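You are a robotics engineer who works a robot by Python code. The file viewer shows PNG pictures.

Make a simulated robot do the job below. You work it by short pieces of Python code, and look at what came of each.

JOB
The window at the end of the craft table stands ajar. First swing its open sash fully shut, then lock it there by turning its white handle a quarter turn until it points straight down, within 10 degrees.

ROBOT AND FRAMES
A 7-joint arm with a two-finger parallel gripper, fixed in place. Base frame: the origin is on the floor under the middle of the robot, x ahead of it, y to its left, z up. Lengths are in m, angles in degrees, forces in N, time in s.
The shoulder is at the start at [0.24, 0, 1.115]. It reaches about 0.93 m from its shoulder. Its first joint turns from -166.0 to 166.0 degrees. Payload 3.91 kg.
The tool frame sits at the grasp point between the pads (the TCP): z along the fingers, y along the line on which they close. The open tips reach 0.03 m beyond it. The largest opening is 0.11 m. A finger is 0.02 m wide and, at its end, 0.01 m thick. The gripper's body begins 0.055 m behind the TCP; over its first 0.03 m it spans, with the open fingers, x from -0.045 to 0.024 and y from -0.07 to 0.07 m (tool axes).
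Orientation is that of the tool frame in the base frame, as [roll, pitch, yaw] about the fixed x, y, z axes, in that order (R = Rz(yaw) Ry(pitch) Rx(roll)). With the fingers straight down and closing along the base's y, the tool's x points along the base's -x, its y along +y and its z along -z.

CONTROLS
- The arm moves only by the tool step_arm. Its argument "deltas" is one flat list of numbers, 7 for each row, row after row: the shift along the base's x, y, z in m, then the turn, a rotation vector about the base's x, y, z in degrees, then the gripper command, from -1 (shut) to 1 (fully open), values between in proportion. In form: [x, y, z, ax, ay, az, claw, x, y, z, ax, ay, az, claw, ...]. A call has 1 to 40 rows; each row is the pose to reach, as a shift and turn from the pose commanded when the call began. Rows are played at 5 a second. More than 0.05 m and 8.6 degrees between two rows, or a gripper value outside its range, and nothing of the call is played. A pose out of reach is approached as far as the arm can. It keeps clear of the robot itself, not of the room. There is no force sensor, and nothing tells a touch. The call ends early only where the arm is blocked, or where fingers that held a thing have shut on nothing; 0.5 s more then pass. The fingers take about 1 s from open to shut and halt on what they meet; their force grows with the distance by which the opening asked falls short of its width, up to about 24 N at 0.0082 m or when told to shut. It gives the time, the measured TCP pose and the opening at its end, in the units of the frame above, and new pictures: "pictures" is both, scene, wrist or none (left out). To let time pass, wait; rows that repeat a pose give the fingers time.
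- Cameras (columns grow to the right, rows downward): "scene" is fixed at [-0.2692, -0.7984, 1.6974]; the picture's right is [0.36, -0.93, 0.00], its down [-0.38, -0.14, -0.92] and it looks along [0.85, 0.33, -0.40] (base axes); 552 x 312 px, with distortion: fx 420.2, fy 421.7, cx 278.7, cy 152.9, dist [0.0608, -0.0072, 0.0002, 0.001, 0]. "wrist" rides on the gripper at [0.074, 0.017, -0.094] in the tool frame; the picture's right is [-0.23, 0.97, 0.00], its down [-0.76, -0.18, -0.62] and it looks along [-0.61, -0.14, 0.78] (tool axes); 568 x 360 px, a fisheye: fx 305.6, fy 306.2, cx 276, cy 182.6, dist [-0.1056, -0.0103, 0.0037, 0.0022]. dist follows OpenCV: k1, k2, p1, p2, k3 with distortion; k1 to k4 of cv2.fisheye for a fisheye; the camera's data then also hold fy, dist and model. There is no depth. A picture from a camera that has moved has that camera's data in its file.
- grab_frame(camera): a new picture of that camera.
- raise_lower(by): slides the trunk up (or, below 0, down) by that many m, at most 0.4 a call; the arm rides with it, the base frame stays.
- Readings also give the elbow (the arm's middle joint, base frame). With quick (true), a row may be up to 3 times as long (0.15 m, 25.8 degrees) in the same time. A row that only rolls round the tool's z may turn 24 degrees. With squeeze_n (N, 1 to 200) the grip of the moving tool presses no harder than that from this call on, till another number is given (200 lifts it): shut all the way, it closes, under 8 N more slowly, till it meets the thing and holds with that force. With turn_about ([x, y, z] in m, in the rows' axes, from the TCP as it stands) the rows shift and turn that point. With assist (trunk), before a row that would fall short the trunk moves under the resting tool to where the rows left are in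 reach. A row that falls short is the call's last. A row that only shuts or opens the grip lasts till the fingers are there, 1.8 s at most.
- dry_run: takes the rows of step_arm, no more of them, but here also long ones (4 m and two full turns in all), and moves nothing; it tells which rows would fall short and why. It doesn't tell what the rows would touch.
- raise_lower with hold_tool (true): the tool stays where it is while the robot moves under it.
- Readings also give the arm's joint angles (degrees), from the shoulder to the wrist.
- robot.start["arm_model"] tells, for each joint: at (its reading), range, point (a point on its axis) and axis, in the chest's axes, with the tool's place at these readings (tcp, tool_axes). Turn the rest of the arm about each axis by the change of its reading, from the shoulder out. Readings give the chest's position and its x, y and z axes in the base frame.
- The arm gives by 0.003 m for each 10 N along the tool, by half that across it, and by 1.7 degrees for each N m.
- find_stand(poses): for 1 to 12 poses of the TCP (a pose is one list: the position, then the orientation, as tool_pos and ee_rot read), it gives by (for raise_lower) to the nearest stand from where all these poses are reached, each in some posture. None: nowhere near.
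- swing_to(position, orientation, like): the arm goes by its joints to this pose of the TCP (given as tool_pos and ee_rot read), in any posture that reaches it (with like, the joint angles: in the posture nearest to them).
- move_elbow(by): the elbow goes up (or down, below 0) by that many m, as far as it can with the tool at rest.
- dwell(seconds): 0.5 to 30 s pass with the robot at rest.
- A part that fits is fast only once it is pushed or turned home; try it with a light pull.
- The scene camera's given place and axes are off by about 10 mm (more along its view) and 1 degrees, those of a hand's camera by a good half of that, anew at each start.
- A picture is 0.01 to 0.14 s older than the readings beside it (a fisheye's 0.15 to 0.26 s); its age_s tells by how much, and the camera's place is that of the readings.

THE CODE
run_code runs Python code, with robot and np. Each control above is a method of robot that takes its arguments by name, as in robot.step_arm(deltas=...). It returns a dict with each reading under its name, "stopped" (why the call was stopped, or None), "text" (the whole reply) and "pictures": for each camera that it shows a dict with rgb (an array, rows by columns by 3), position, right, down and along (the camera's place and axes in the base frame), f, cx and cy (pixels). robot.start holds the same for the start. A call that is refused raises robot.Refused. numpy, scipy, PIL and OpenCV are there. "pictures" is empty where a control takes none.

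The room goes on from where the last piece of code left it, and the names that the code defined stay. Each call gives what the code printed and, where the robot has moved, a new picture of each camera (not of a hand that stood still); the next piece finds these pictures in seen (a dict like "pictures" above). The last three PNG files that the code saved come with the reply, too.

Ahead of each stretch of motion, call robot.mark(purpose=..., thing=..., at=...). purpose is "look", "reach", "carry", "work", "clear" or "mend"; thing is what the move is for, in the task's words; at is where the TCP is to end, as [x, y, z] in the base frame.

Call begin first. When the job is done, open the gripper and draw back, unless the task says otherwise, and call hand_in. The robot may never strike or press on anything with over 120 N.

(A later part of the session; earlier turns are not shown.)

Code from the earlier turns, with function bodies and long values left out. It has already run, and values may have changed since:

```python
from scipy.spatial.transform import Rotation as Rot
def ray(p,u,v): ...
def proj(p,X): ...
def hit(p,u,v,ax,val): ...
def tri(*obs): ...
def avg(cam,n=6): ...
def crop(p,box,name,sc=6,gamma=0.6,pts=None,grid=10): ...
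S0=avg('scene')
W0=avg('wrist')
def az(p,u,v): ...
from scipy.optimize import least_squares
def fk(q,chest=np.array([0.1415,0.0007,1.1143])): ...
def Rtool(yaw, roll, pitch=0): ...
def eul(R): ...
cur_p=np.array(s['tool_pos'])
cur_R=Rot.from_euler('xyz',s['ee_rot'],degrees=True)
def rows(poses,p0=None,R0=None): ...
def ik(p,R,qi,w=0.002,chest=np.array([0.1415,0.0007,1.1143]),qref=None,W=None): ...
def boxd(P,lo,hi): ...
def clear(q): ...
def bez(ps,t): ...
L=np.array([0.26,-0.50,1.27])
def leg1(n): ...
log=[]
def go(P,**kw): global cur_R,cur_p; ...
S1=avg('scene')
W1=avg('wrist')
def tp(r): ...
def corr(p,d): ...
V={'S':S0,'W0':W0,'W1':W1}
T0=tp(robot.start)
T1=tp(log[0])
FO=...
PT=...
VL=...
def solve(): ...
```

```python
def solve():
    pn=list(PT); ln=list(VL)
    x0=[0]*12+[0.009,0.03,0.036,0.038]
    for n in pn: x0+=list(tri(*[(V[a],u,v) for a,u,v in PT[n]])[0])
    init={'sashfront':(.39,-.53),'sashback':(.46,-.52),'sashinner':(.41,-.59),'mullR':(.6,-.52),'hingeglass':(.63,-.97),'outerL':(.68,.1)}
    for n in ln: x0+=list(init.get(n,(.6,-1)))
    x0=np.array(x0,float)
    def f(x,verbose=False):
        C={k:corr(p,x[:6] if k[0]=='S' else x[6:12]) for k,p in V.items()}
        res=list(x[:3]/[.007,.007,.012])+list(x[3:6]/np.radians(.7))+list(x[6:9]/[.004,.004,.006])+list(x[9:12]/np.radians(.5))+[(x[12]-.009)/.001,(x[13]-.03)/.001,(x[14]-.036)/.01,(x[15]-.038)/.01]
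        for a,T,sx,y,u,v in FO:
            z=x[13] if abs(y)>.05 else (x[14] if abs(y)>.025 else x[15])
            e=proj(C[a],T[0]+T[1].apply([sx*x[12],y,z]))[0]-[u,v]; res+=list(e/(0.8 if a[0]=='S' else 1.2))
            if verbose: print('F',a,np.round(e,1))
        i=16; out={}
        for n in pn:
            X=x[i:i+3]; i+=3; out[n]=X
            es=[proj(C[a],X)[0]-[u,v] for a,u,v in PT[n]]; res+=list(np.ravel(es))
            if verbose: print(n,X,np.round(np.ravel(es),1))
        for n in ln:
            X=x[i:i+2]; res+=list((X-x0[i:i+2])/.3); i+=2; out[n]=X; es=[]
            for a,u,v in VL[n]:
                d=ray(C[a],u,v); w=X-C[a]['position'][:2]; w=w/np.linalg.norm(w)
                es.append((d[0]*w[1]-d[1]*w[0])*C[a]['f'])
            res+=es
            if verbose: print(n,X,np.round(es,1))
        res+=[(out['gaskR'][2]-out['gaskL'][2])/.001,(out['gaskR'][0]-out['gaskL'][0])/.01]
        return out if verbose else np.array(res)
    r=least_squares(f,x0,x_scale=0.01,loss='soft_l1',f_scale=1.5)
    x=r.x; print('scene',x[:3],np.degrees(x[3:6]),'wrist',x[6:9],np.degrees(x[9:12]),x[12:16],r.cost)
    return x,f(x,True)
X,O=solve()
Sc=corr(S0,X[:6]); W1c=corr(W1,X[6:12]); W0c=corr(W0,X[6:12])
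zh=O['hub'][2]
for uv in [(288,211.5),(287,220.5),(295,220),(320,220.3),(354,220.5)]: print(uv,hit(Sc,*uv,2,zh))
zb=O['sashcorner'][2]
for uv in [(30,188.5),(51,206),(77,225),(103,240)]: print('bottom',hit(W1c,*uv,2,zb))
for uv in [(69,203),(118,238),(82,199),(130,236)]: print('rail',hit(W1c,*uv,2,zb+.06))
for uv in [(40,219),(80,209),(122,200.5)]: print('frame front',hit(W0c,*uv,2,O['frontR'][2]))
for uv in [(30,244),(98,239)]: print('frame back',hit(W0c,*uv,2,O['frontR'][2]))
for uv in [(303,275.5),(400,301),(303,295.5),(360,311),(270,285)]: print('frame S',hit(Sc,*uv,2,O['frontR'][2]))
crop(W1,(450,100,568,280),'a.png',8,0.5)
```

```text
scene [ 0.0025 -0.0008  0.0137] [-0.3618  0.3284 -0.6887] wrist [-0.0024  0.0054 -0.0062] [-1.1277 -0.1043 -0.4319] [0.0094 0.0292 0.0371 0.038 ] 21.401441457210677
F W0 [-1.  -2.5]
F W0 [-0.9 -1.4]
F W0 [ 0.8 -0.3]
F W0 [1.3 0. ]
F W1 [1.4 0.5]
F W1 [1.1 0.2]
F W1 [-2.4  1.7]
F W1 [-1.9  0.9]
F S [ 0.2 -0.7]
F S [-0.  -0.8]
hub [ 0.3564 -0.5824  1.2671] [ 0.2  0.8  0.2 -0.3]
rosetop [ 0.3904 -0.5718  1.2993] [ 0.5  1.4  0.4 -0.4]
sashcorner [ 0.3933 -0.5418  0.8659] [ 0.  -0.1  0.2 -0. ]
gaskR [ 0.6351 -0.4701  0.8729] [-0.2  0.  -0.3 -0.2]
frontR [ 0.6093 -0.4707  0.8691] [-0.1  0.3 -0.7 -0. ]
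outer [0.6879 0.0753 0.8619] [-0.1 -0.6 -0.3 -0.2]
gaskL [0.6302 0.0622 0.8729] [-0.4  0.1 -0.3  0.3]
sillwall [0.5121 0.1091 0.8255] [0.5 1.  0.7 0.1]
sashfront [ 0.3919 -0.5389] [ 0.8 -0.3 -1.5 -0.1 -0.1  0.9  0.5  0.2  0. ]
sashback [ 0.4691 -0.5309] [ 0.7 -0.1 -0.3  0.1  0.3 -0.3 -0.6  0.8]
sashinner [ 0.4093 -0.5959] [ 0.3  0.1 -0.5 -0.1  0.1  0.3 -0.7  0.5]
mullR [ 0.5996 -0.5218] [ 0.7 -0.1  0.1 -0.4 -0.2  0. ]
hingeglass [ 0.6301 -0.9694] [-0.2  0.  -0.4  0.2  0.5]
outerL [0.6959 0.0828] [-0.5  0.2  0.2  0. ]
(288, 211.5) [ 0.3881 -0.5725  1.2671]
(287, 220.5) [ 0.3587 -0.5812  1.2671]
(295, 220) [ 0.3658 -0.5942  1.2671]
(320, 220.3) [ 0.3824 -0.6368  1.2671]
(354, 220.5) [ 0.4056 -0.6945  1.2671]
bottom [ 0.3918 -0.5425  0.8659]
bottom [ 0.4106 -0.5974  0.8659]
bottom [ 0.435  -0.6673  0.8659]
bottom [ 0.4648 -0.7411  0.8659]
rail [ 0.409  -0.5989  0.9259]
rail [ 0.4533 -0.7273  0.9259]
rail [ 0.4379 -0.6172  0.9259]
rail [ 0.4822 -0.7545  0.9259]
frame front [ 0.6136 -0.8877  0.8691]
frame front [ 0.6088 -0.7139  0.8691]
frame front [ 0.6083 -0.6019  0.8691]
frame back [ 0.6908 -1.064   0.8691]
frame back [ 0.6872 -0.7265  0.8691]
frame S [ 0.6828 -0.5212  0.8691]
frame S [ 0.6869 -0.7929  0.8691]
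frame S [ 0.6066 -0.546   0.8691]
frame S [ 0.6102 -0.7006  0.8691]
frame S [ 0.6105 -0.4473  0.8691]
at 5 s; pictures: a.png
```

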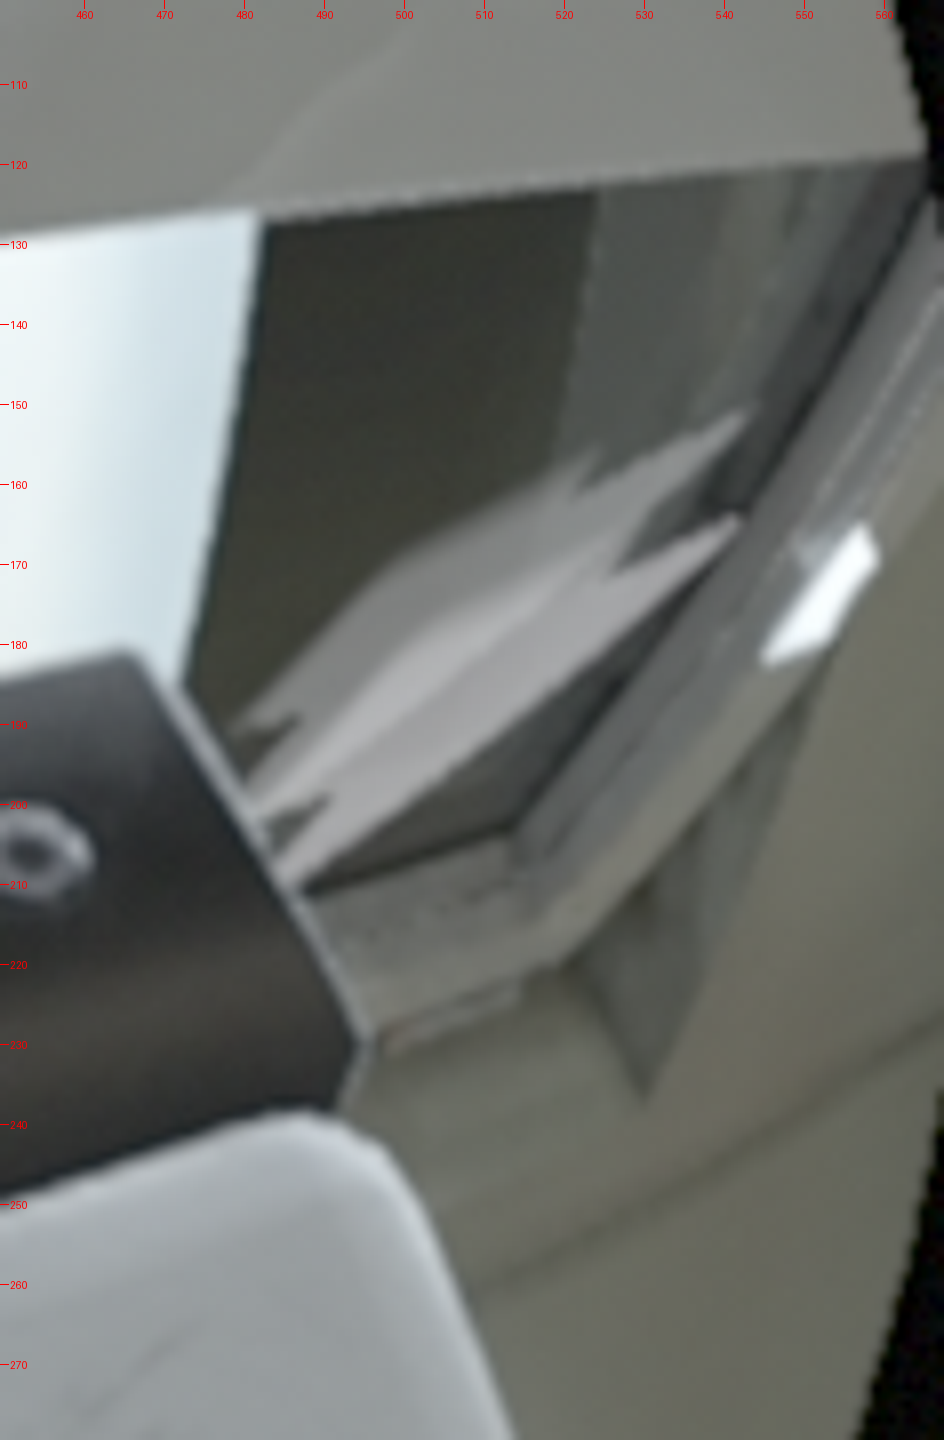

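```python
for uv in [(498,229.5),(513.5,223)]:
    print([hit(W1c,*uv,0,x) for x in (0.57,0.58,0.59)])
for uv in [(535.5,310),(551,260)]: print('sash outer edge S',az(Sc,*uv),[hit(Sc,*uv,0,x) for x in (0.575,0.59)])
for uv in [(498.5,310),(551,128)]: print('sash inner edge S',az(Sc,*uv),[hit(Sc,*uv,0,x) for x in (0.555,0.57)])
ztop=hit(W1c,519,220,0,0.585)[2]; print(ztop)
for uv in [(519,220),(551,183),(559,171)]: print(hit(W1c,*uv,2,ztop))
for uv in [(513,202),(542,166),(565,124)]: print(hit(W1c,*uv,2,ztop-.06))
for uv in [(266.5,46),(292,41)]: print('keeper',hit(W1c,*uv,0,0.615))
```

```text
[array([ 0.57  , -1.0684,  1.7974]), array([ 0.58  , -1.084 ,  1.8098]), array([ 0.59  , -1.0996,  1.8222])]
[array([ 0.57  , -1.0664,  1.8728]), array([ 0.58  , -1.0819,  1.887 ]), array([ 0.59  , -1.0975,  1.9012])]
sash outer edge S (np.float64(-17.16), np.float64(-36.87)) [array([ 0.575 , -1.0528,  1.0403]), array([ 0.59  , -1.0574,  1.0285])]
sash outer edge S (np.float64(-17.09), np.float64(-31.19)) [array([ 0.575 , -1.0516,  1.1663]), array([ 0.59  , -1.0563,  1.1568])]
sash inner edge S (np.float64(-13.15), np.float64(-38.42)) [array([ 0.555 , -0.9857,  1.0319]), array([ 0.57  , -0.9892,  1.0197])]
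sash inner edge S (np.float64(-13.13), np.float64(-17.04)) [array([ 0.555 , -0.9853,  1.4373]), array([ 0.57  , -0.9888,  1.4326])]
1.9229538861258653
[ 0.585  -1.0856  1.923 ]
[ 0.5078 -0.8639  1.923 ]
[ 0.4911 -0.8098  1.923 ]
[ 0.6036 -1.0062  1.863 ]
[ 0.5304 -0.8145  1.863 ]
[ 0.4796 -0.6593  1.863 ]
keeper [ 0.615  -0.5278  1.2448]
keeper [ 0.615  -0.5279  1.2845]
at 5 s; pictures: none, as the robot has not moved
```

```python
G0=np.array([0.305,-0.652,1.267])
P=[(bez([cur_p,[0.255,-0.58,1.268],[0.26,-0.648,1.267],G0],t),Rtool(0,90),0.1) for t in (lambda u:u*u*(3-2*u))(np.linspace(0,1,10)[1:])]
H=np.array([0.578,-1.075,0]); 
def swung(p,R,a,H=H):
    Q=Rot.from_euler('z',-a,degrees=True); return H+Q.apply(np.array(p)-H),Q*R
def turned(p,R,a,C,ax=(1,0,0)):
    Q=Rot.from_rotvec(np.array(ax)*a,degrees=True); return C+Q.apply(np.array(p)-C),Q*R
G=np.array([0.3746,-0.655,1.267]); RG=Rtool(6,90)
Gc,Rc=swung(G,RG,20); Cc=swung(O['hub'],RG,20)[0]; print(Gc,Cc)
rest=[(G,RG,0)]+[(*swung(G,RG,a),0) for a in (10,20)]+[(*turned(Gc,Rc,a,Cc),0) for a in (15,30,45,60,75,93)]
t=robot.dry_run(deltas=rows(P+rest))['text']; print(t)
if t.startswith('every'):
    robot.mark(purpose='reach',thing='white handle of the open sash',at=[float(x) for x in G0])
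    r=go(P); T2=tp(r)
    S2=avg('scene'); W2=avg('wrist')
    crop(S2,(240,170,420,312),'a.png',8,0.7)
    crop(W2,(170,0,400,230),'c.png',6,0.8)
```

```text
[ 0.5305 -0.6108  1.267 ] [ 0.5382 -0.5363  1.2671]
every row is in reach
clock: 6.9
tool_pos: [0.3066, -0.6527, 1.2696]
ee_rot: [90.3, 0.1, 90.0]
grip_width: 0.06
joint angles: [104.7, 78.8, -6.3, 48.8, 102.9, -97.0, 37.5]
elbow: [0.156, -0.3512, 1.0794]
joints allow a turn about the tool's z of: [130.0, -210.0]
trunk travel left (down, up): [-0.63, 0.052]
chest position: [0.14, 0.0001, 1.1144]
chest axes: [[1.0, 0.0, -0.0001], [0.0, 1.0, 0.0], [0.0001, 0.0, 1.0]]
err [ 0.0016 -0.0007  0.0026] [-0.1     0.3    -0.0003]
at 7 s; pictures: scene, wrist, a.png, c.png
```

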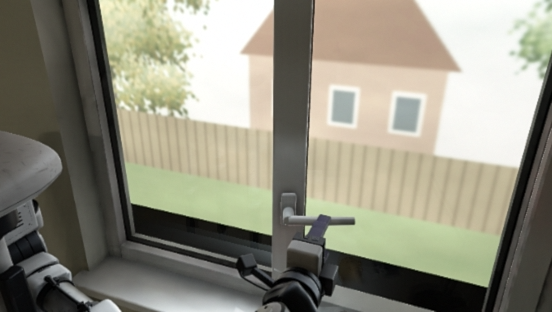

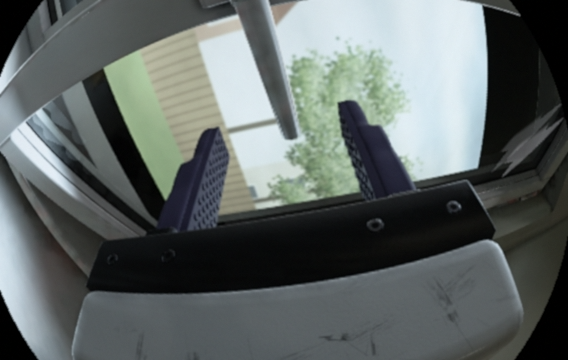

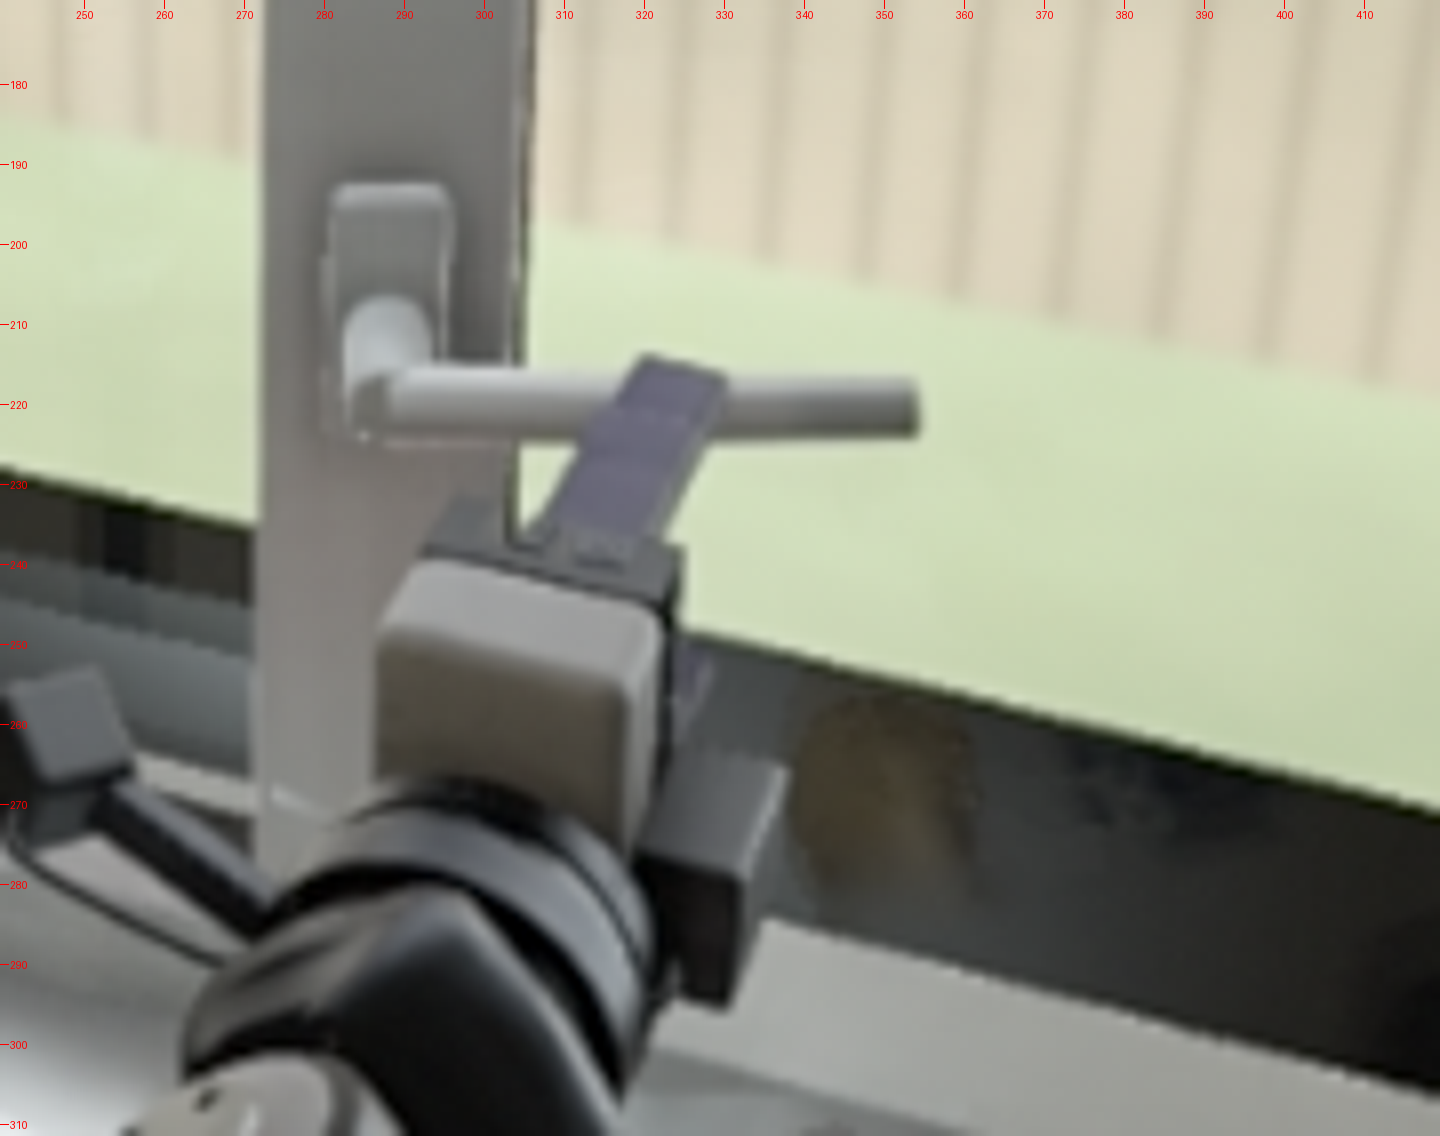

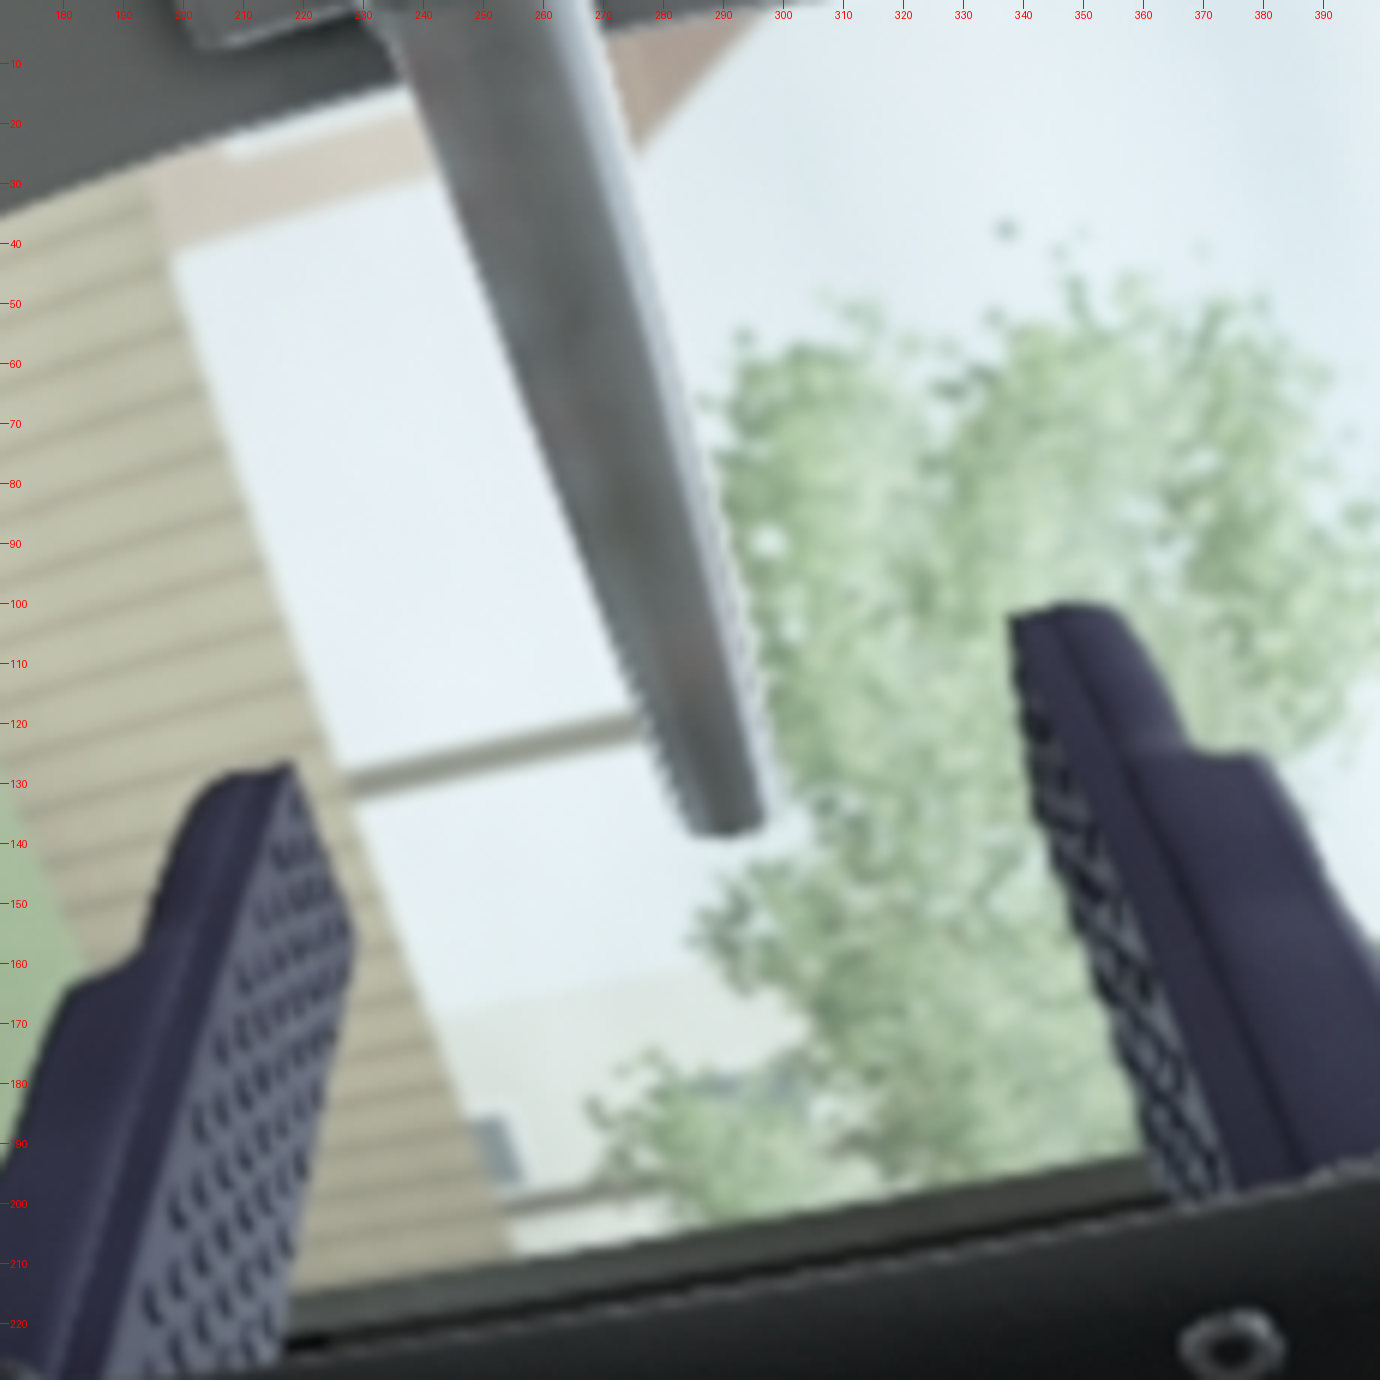

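```python
V['W2']=W2
PT['tip']=[('S',354.3,221),('W2',291.3,138.8)]
VL['sashinner']+=[('W2',171,35.5),('W2',200,24.5),('W2',236,13.5),('W2',272,5.5),('W2',295,1.5)]
VL['hingeglass']+=[('W2',220,214.7),('W2',260,208.5),('W2',310,200),('W2',357,191.5)]
X,O=solve()
Sc=corr(S0,X[:6]); W1c=corr(W1,X[6:12]); W0c=corr(W0,X[6:12]); W2c=corr(W2,X[6:12])
print(proj(Sc,T2[0]+T2[1].apply([[.009,.04,.037],[-.009,.04,.037]])))
crop(W2,(450,100,568,280),'a.png',8,0.5)
crop(W2,(0,90,170,280),'b.png',7,0.6)
```

```text
scene [0.0012 0.     0.0167] [-0.396   0.4029 -0.6269] wrist [-0.0023  0.0056 -0.0059] [-1.0224 -0.15   -0.4292] [0.0094 0.0293 0.0369 0.038 ] 23.913797465157998
F W0 [-1.1 -2.4]
F W0 [-1.1 -1.4]
F W0 [ 0.9 -0.4]
F W0 [ 1.5 -0.1]
F W1 [1.2 0.7]
F W1 [0.9 0.3]
F W1 [-2.3  1.7]
F W1 [-1.8  0.9]
F S [ 0.3 -1. ]
F S [ 0.1 -1. ]
hub [ 0.3559 -0.5818  1.267 ] [ 0.1  0.5  0.2 -0.2]
rosetop [ 0.3899 -0.5713  1.2992] [ 0.4  1.1  0.3 -0.4]
sashcorner [ 0.393  -0.5412  0.8666] [ 0.  -0.1  0.1 -0. ]
gaskR [ 0.633  -0.469   0.8746] [-0.2  0.1 -0.3 -0.2]
frontR [ 0.6076 -0.4698  0.8706] [-0.1  0.4 -0.7 -0. ]
outer [0.6839 0.0702 0.8651] [-0.1 -0.6 -0.3 -0.2]
gaskL [0.6283 0.059  0.8747] [-0.5  0.1 -0.3  0.3]
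sillwall [0.5112 0.1062 0.8273] [0.4 0.9 0.7 0.1]
tip [ 0.3999 -0.696   1.266 ] [ 0.4  1.3  0.3 -0.4]
sashfront [ 0.3918 -0.5387] [ 0.8 -0.4 -1.5 -0.1 -0.1  1.   0.5  0.1 -0.1]
sashback [ 0.4689 -0.5305] [ 0.9 -0.1 -0.5 -0.   0.2 -0.3 -0.5  0.9]
sashinner [ 0.4086 -0.595 ] [ 0.7  0.4 -0.3 -0.1  0.1  0.4 -0.6  0.6  0.6 -0.1 -0.6 -0.2 -0.1]
mullR [ 0.5997 -0.5214] [ 0.6 -0.2  0.1 -0.3 -0.1  0.1]
hingeglass [ 0.6181 -0.9661] [-0.2  0.1 -0.4  0.2  0.4  0.7  0.4 -0.3 -0.9]
outerL [0.6968 0.0817] [-0.4  0.2  0.2 -0. ]
[[319.4047 211.1071]
 [329.7376 213.2821]]
at 7 s; pictures: a.png, b.png
```

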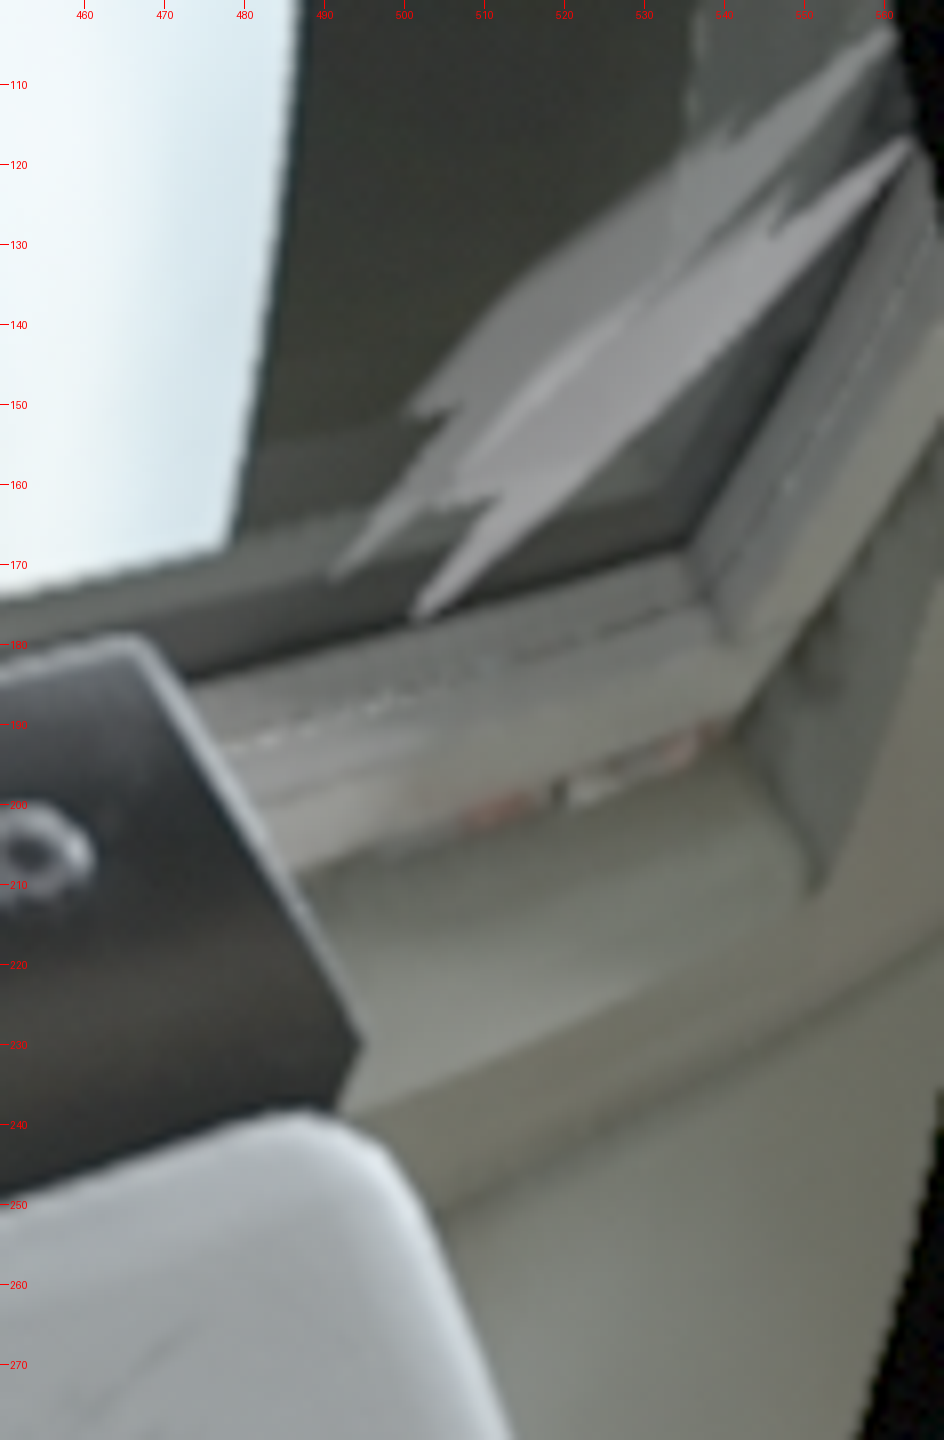

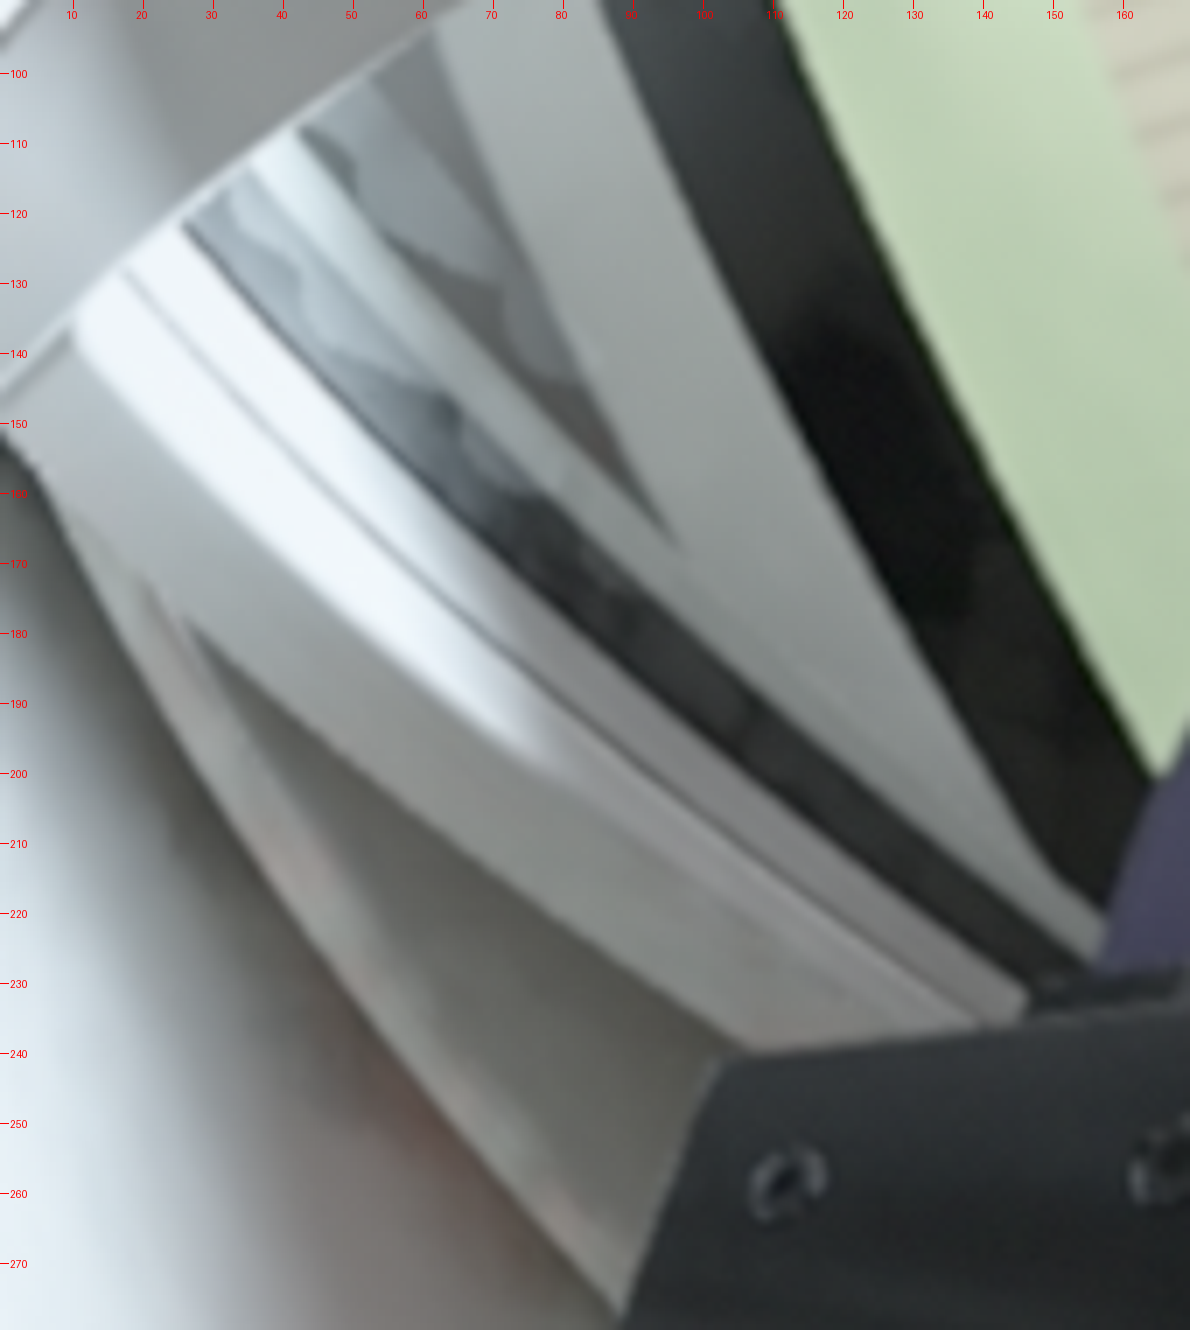

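```python
zb=O['sashcorner'][2]
for name,uvs,z in [('bottom',[(26,178),(52,201),(80,222),(106,239)],zb),('bead',[(17,127.5),(45,158.5),(72,184.5),(100,207),(139,235.5)],zb+.06),('gasket',[(26,122),(58,158.5),(100,196),(146,232)],zb+.06),('frameback',[(85.5,90),(110,146),(146,211)],O['frontR'][2]),('framefront',[(62,95),(82,143),(95,166)],O['frontR'][2])]:
    Q=np.array([hit(W2c,*uv,2,z) for uv in uvs]); k=np.polyfit(Q[:,1],Q[:,0],1)
    print(name,np.degrees(np.arctan(-k[0])),np.polyval(k,[-.539,-1.07]))
for uv in [(520,199),(536,193)]: print([hit(W2c,*uv,0,x) for x in (0.57,0.58,0.59)])
print(tri((W1c,513.5,223),(W2c,537,193)),tri((W1c,530,237),(W2c,551,212)))
```

```text
bottom 19.193689560226645 [0.3904 0.5753]
bead 19.037122609059516 [0.4115 0.5948]
gasket 18.905141518972872 [0.4309 0.6128]
frameback -1.5189962991183126 [0.6824 0.6683]
framefront -1.2977046868391766 [0.6072 0.5952]
[array([ 0.57  , -1.0488,  1.7832]), array([ 0.58  , -1.0617,  1.7969]), array([ 0.59  , -1.0746,  1.8106])]
[array([ 0.57  , -1.0487,  1.863 ]), array([ 0.58  , -1.0616,  1.8789]), array([ 0.59  , -1.0744,  1.8948])]
(array([ 0.5398, -1.014 ,  1.8245]), [array([-0.3, -0.5]), array([0.4, 0.6])]) (array([ 0.5225, -1.107 ,  1.9561]), [array([-0.5, -1. ]), array([0.6, 1.1])])
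at 7 s; pictures: none, as the robot has not moved
```

```python
ease=lambda u:u*u*(3-2*u)
G=np.array([0.374,-0.651,1.2652]); RG=Rtool(6,90)
p0=cur_p.copy()
P=[(p0+(G-p0)*t,Rtool(6*t,90),0.1-0.3*t) for t in ease(np.linspace(0,1,7)[1:])]+[(G,RG,-1)]
robot.mark(purpose='reach',thing='white handle of the open sash',at=[float(x) for x in G])
r=go(P); T3=tp(r)
S3=avg('scene'); W3=avg('wrist')
crop(S3,(240,170,420,312),'a.png',8,0.7)
crop(W3,(170,0,400,260),'c.png',5,0.8)
```

```text
clock: 9.6
tool_pos: [0.3744, -0.6511, 1.2671]
ee_rot: [90.1, 0.3, 96.1]
grip_width: 0.0167
joint angles: [98.5, 80.8, -6.5, 44.4, 102.9, -97.5, 34.9]
elbow: [0.1926, -0.3564, 1.0911]
joints allow a turn about the tool's z of: [140.0, -200.0]
trunk travel left (down, up): [-0.63, 0.052]
chest position: [0.1399, 0.0002, 1.1144]
chest axes: [[1.0, 0.0, 0.0002], [0.0, 1.0, -0.0001], [-0.0002, 0.0001, 1.0]]
err [ 0.0004 -0.0001  0.0019] [-0.3089  0.0678  0.0997]
at 10 s; pictures: scene, wrist, a.png, c.png
```

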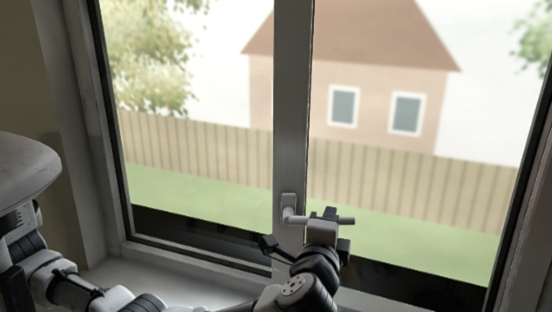

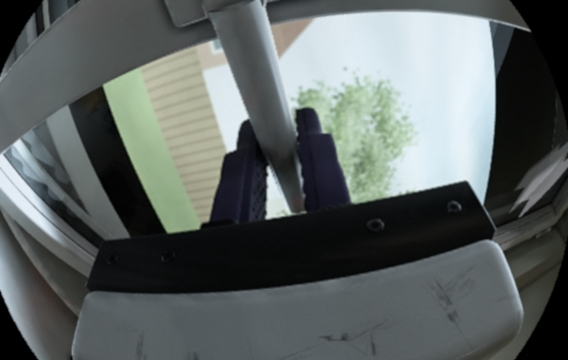

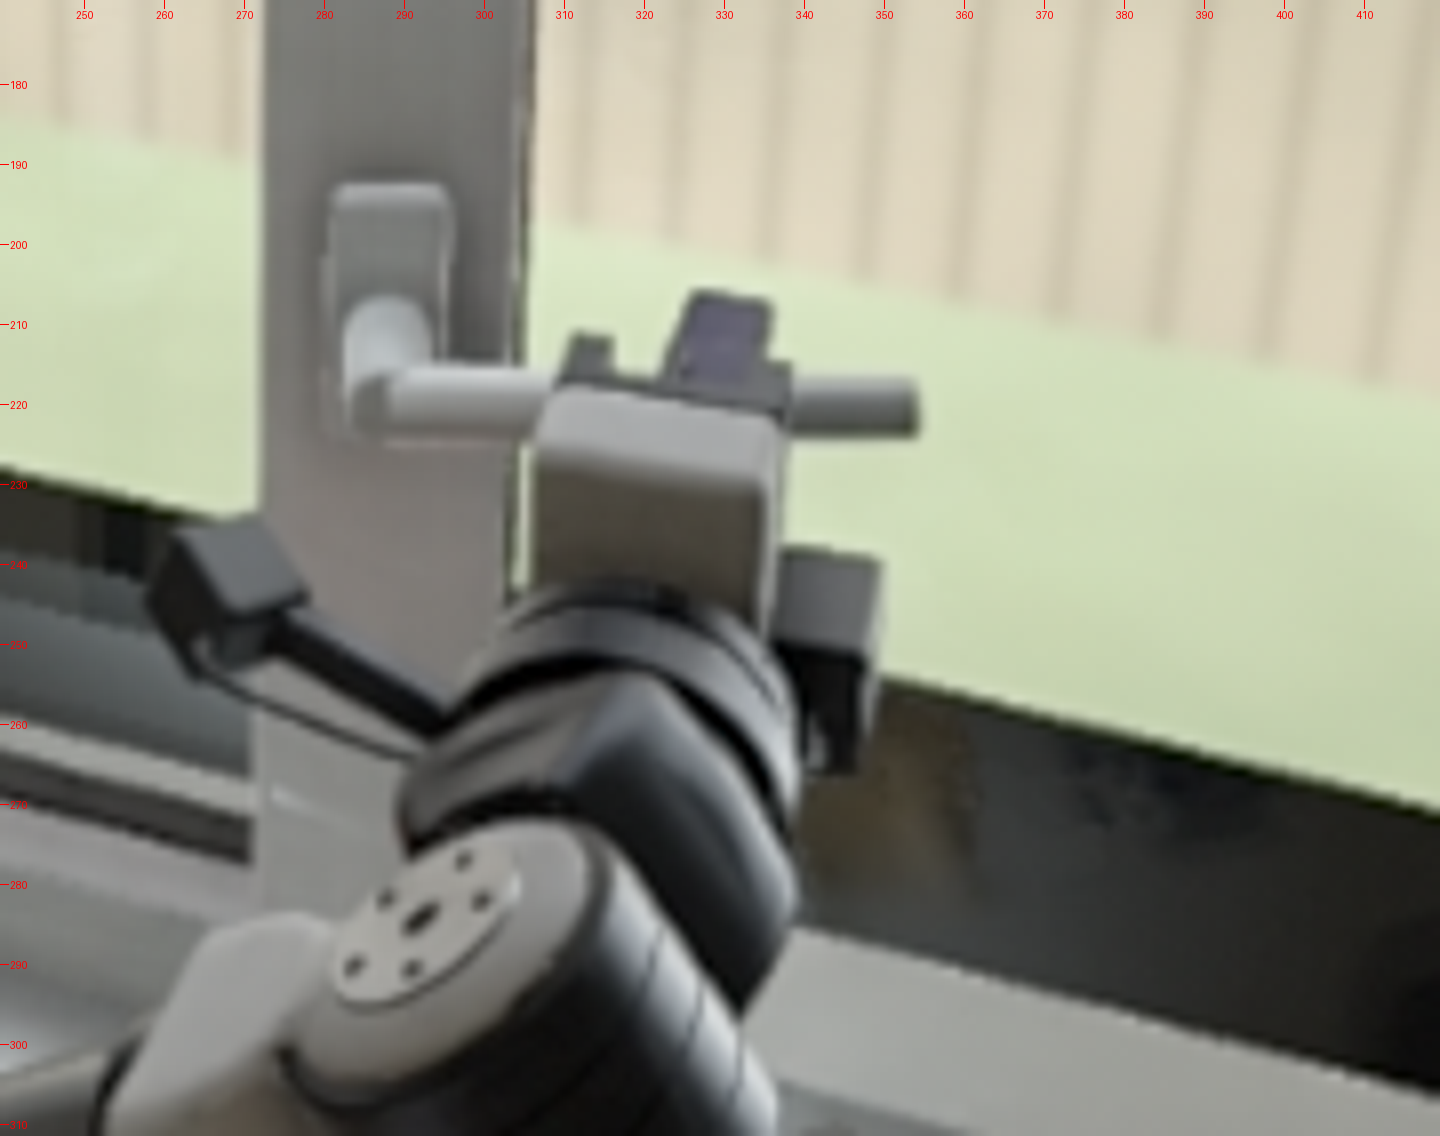

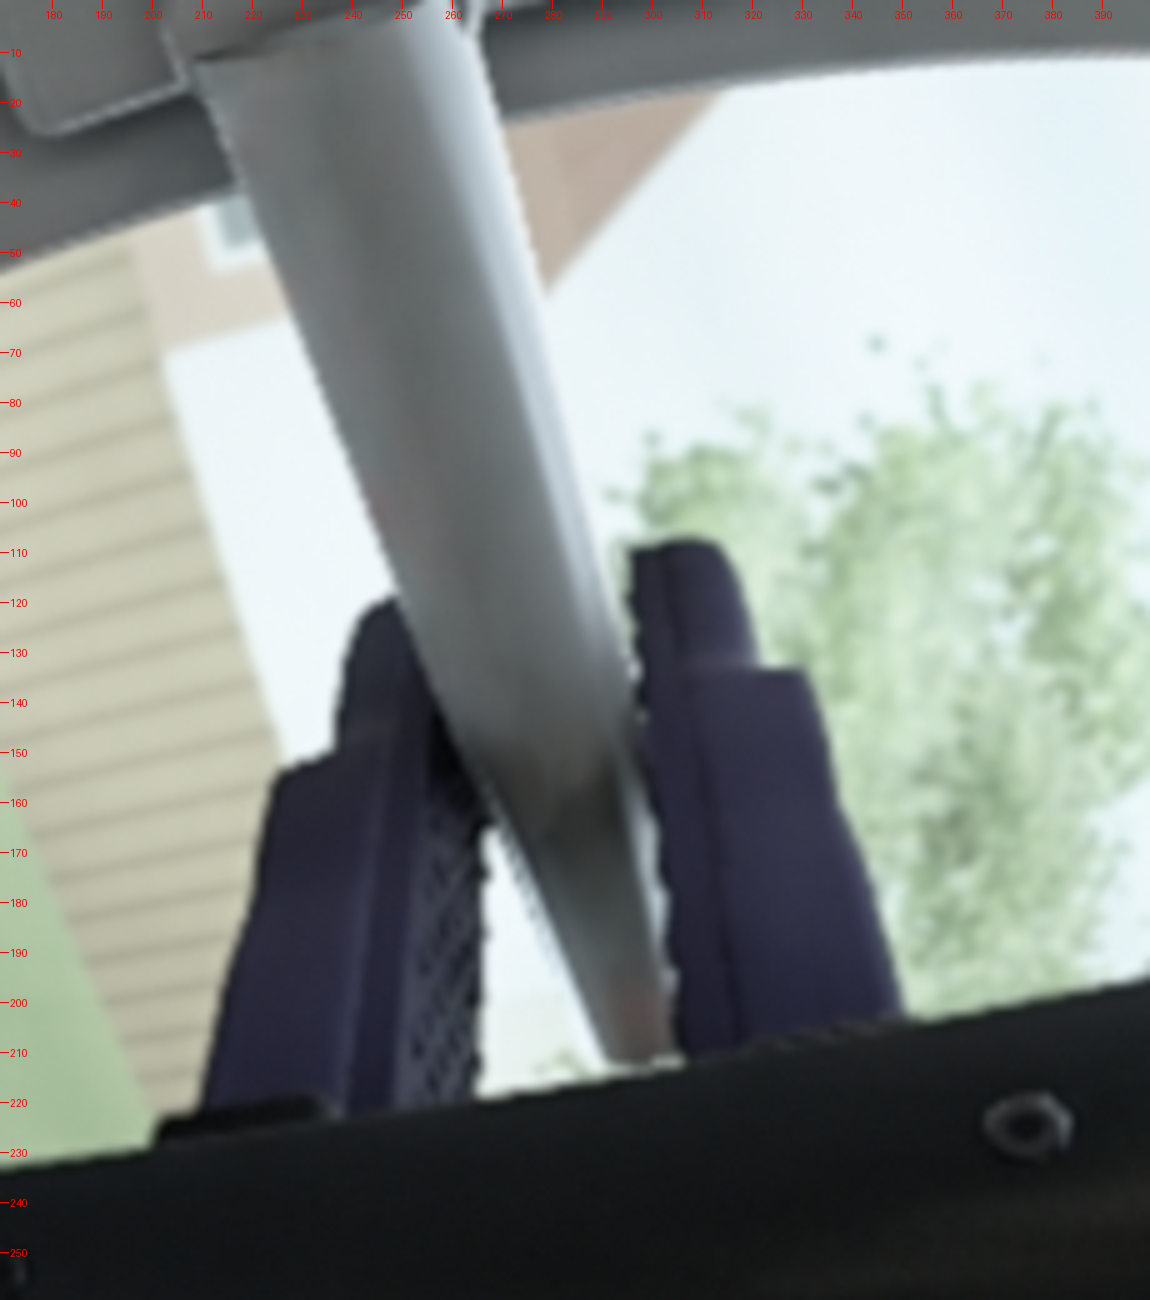

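```python
H=np.array([0.583,-1.066,0])
G2=G+[0,0,0.0005]
P=[(*swung(G2,RG,20.3*t,H),-1) for t in ease(np.linspace(0,1,19)[1:])]
t=robot.dry_run(deltas=rows(P))['text']; print(t,P[-1][0])
if t.startswith('every'):
    robot.mark(purpose='work',thing='open sash, swung shut by its handle',at=[float(x) for x in P[-1][0]])
    r=go(P); T4=tp(r)
    S4=avg('scene'); W4=avg('wrist')
    crop(S4,(0,0,552,312),'a.png',3,0.6,grid=20)
    crop(S4,(220,130,400,312),'b.png',7,0.6)
    crop(W4,(170,0,400,260),'c.png',5,0.8)
```

```text
every row is in reach [ 0.531  -0.6043  1.2657]
clock: 13.5
tool_pos: [0.523, -0.6061, 1.268]
ee_rot: [90.0, 0.0, 75.6]
grip_width: 0.0167
joint angles: [92.6, 64.7, -16.5, 84.1, 80.8, -67.8, 62.1]
elbow: [0.2347, -0.3429, 0.9906]
joints allow a turn about the tool's z of: [110.0, -230.0]
trunk travel left (down, up): [-0.63, 0.052]
chest position: [0.1381, 0.0, 1.1158]
chest axes: [[1.0, 0.0, 0.0014], [0.0, 1.0, 0.0002], [-0.0014, -0.0002, 1.0]]
err [-0.008  -0.0018  0.0023] [-0.  -0.  -0.1]
at 13 s; pictures: scene, wrist, a.png, b.png, c.png
```

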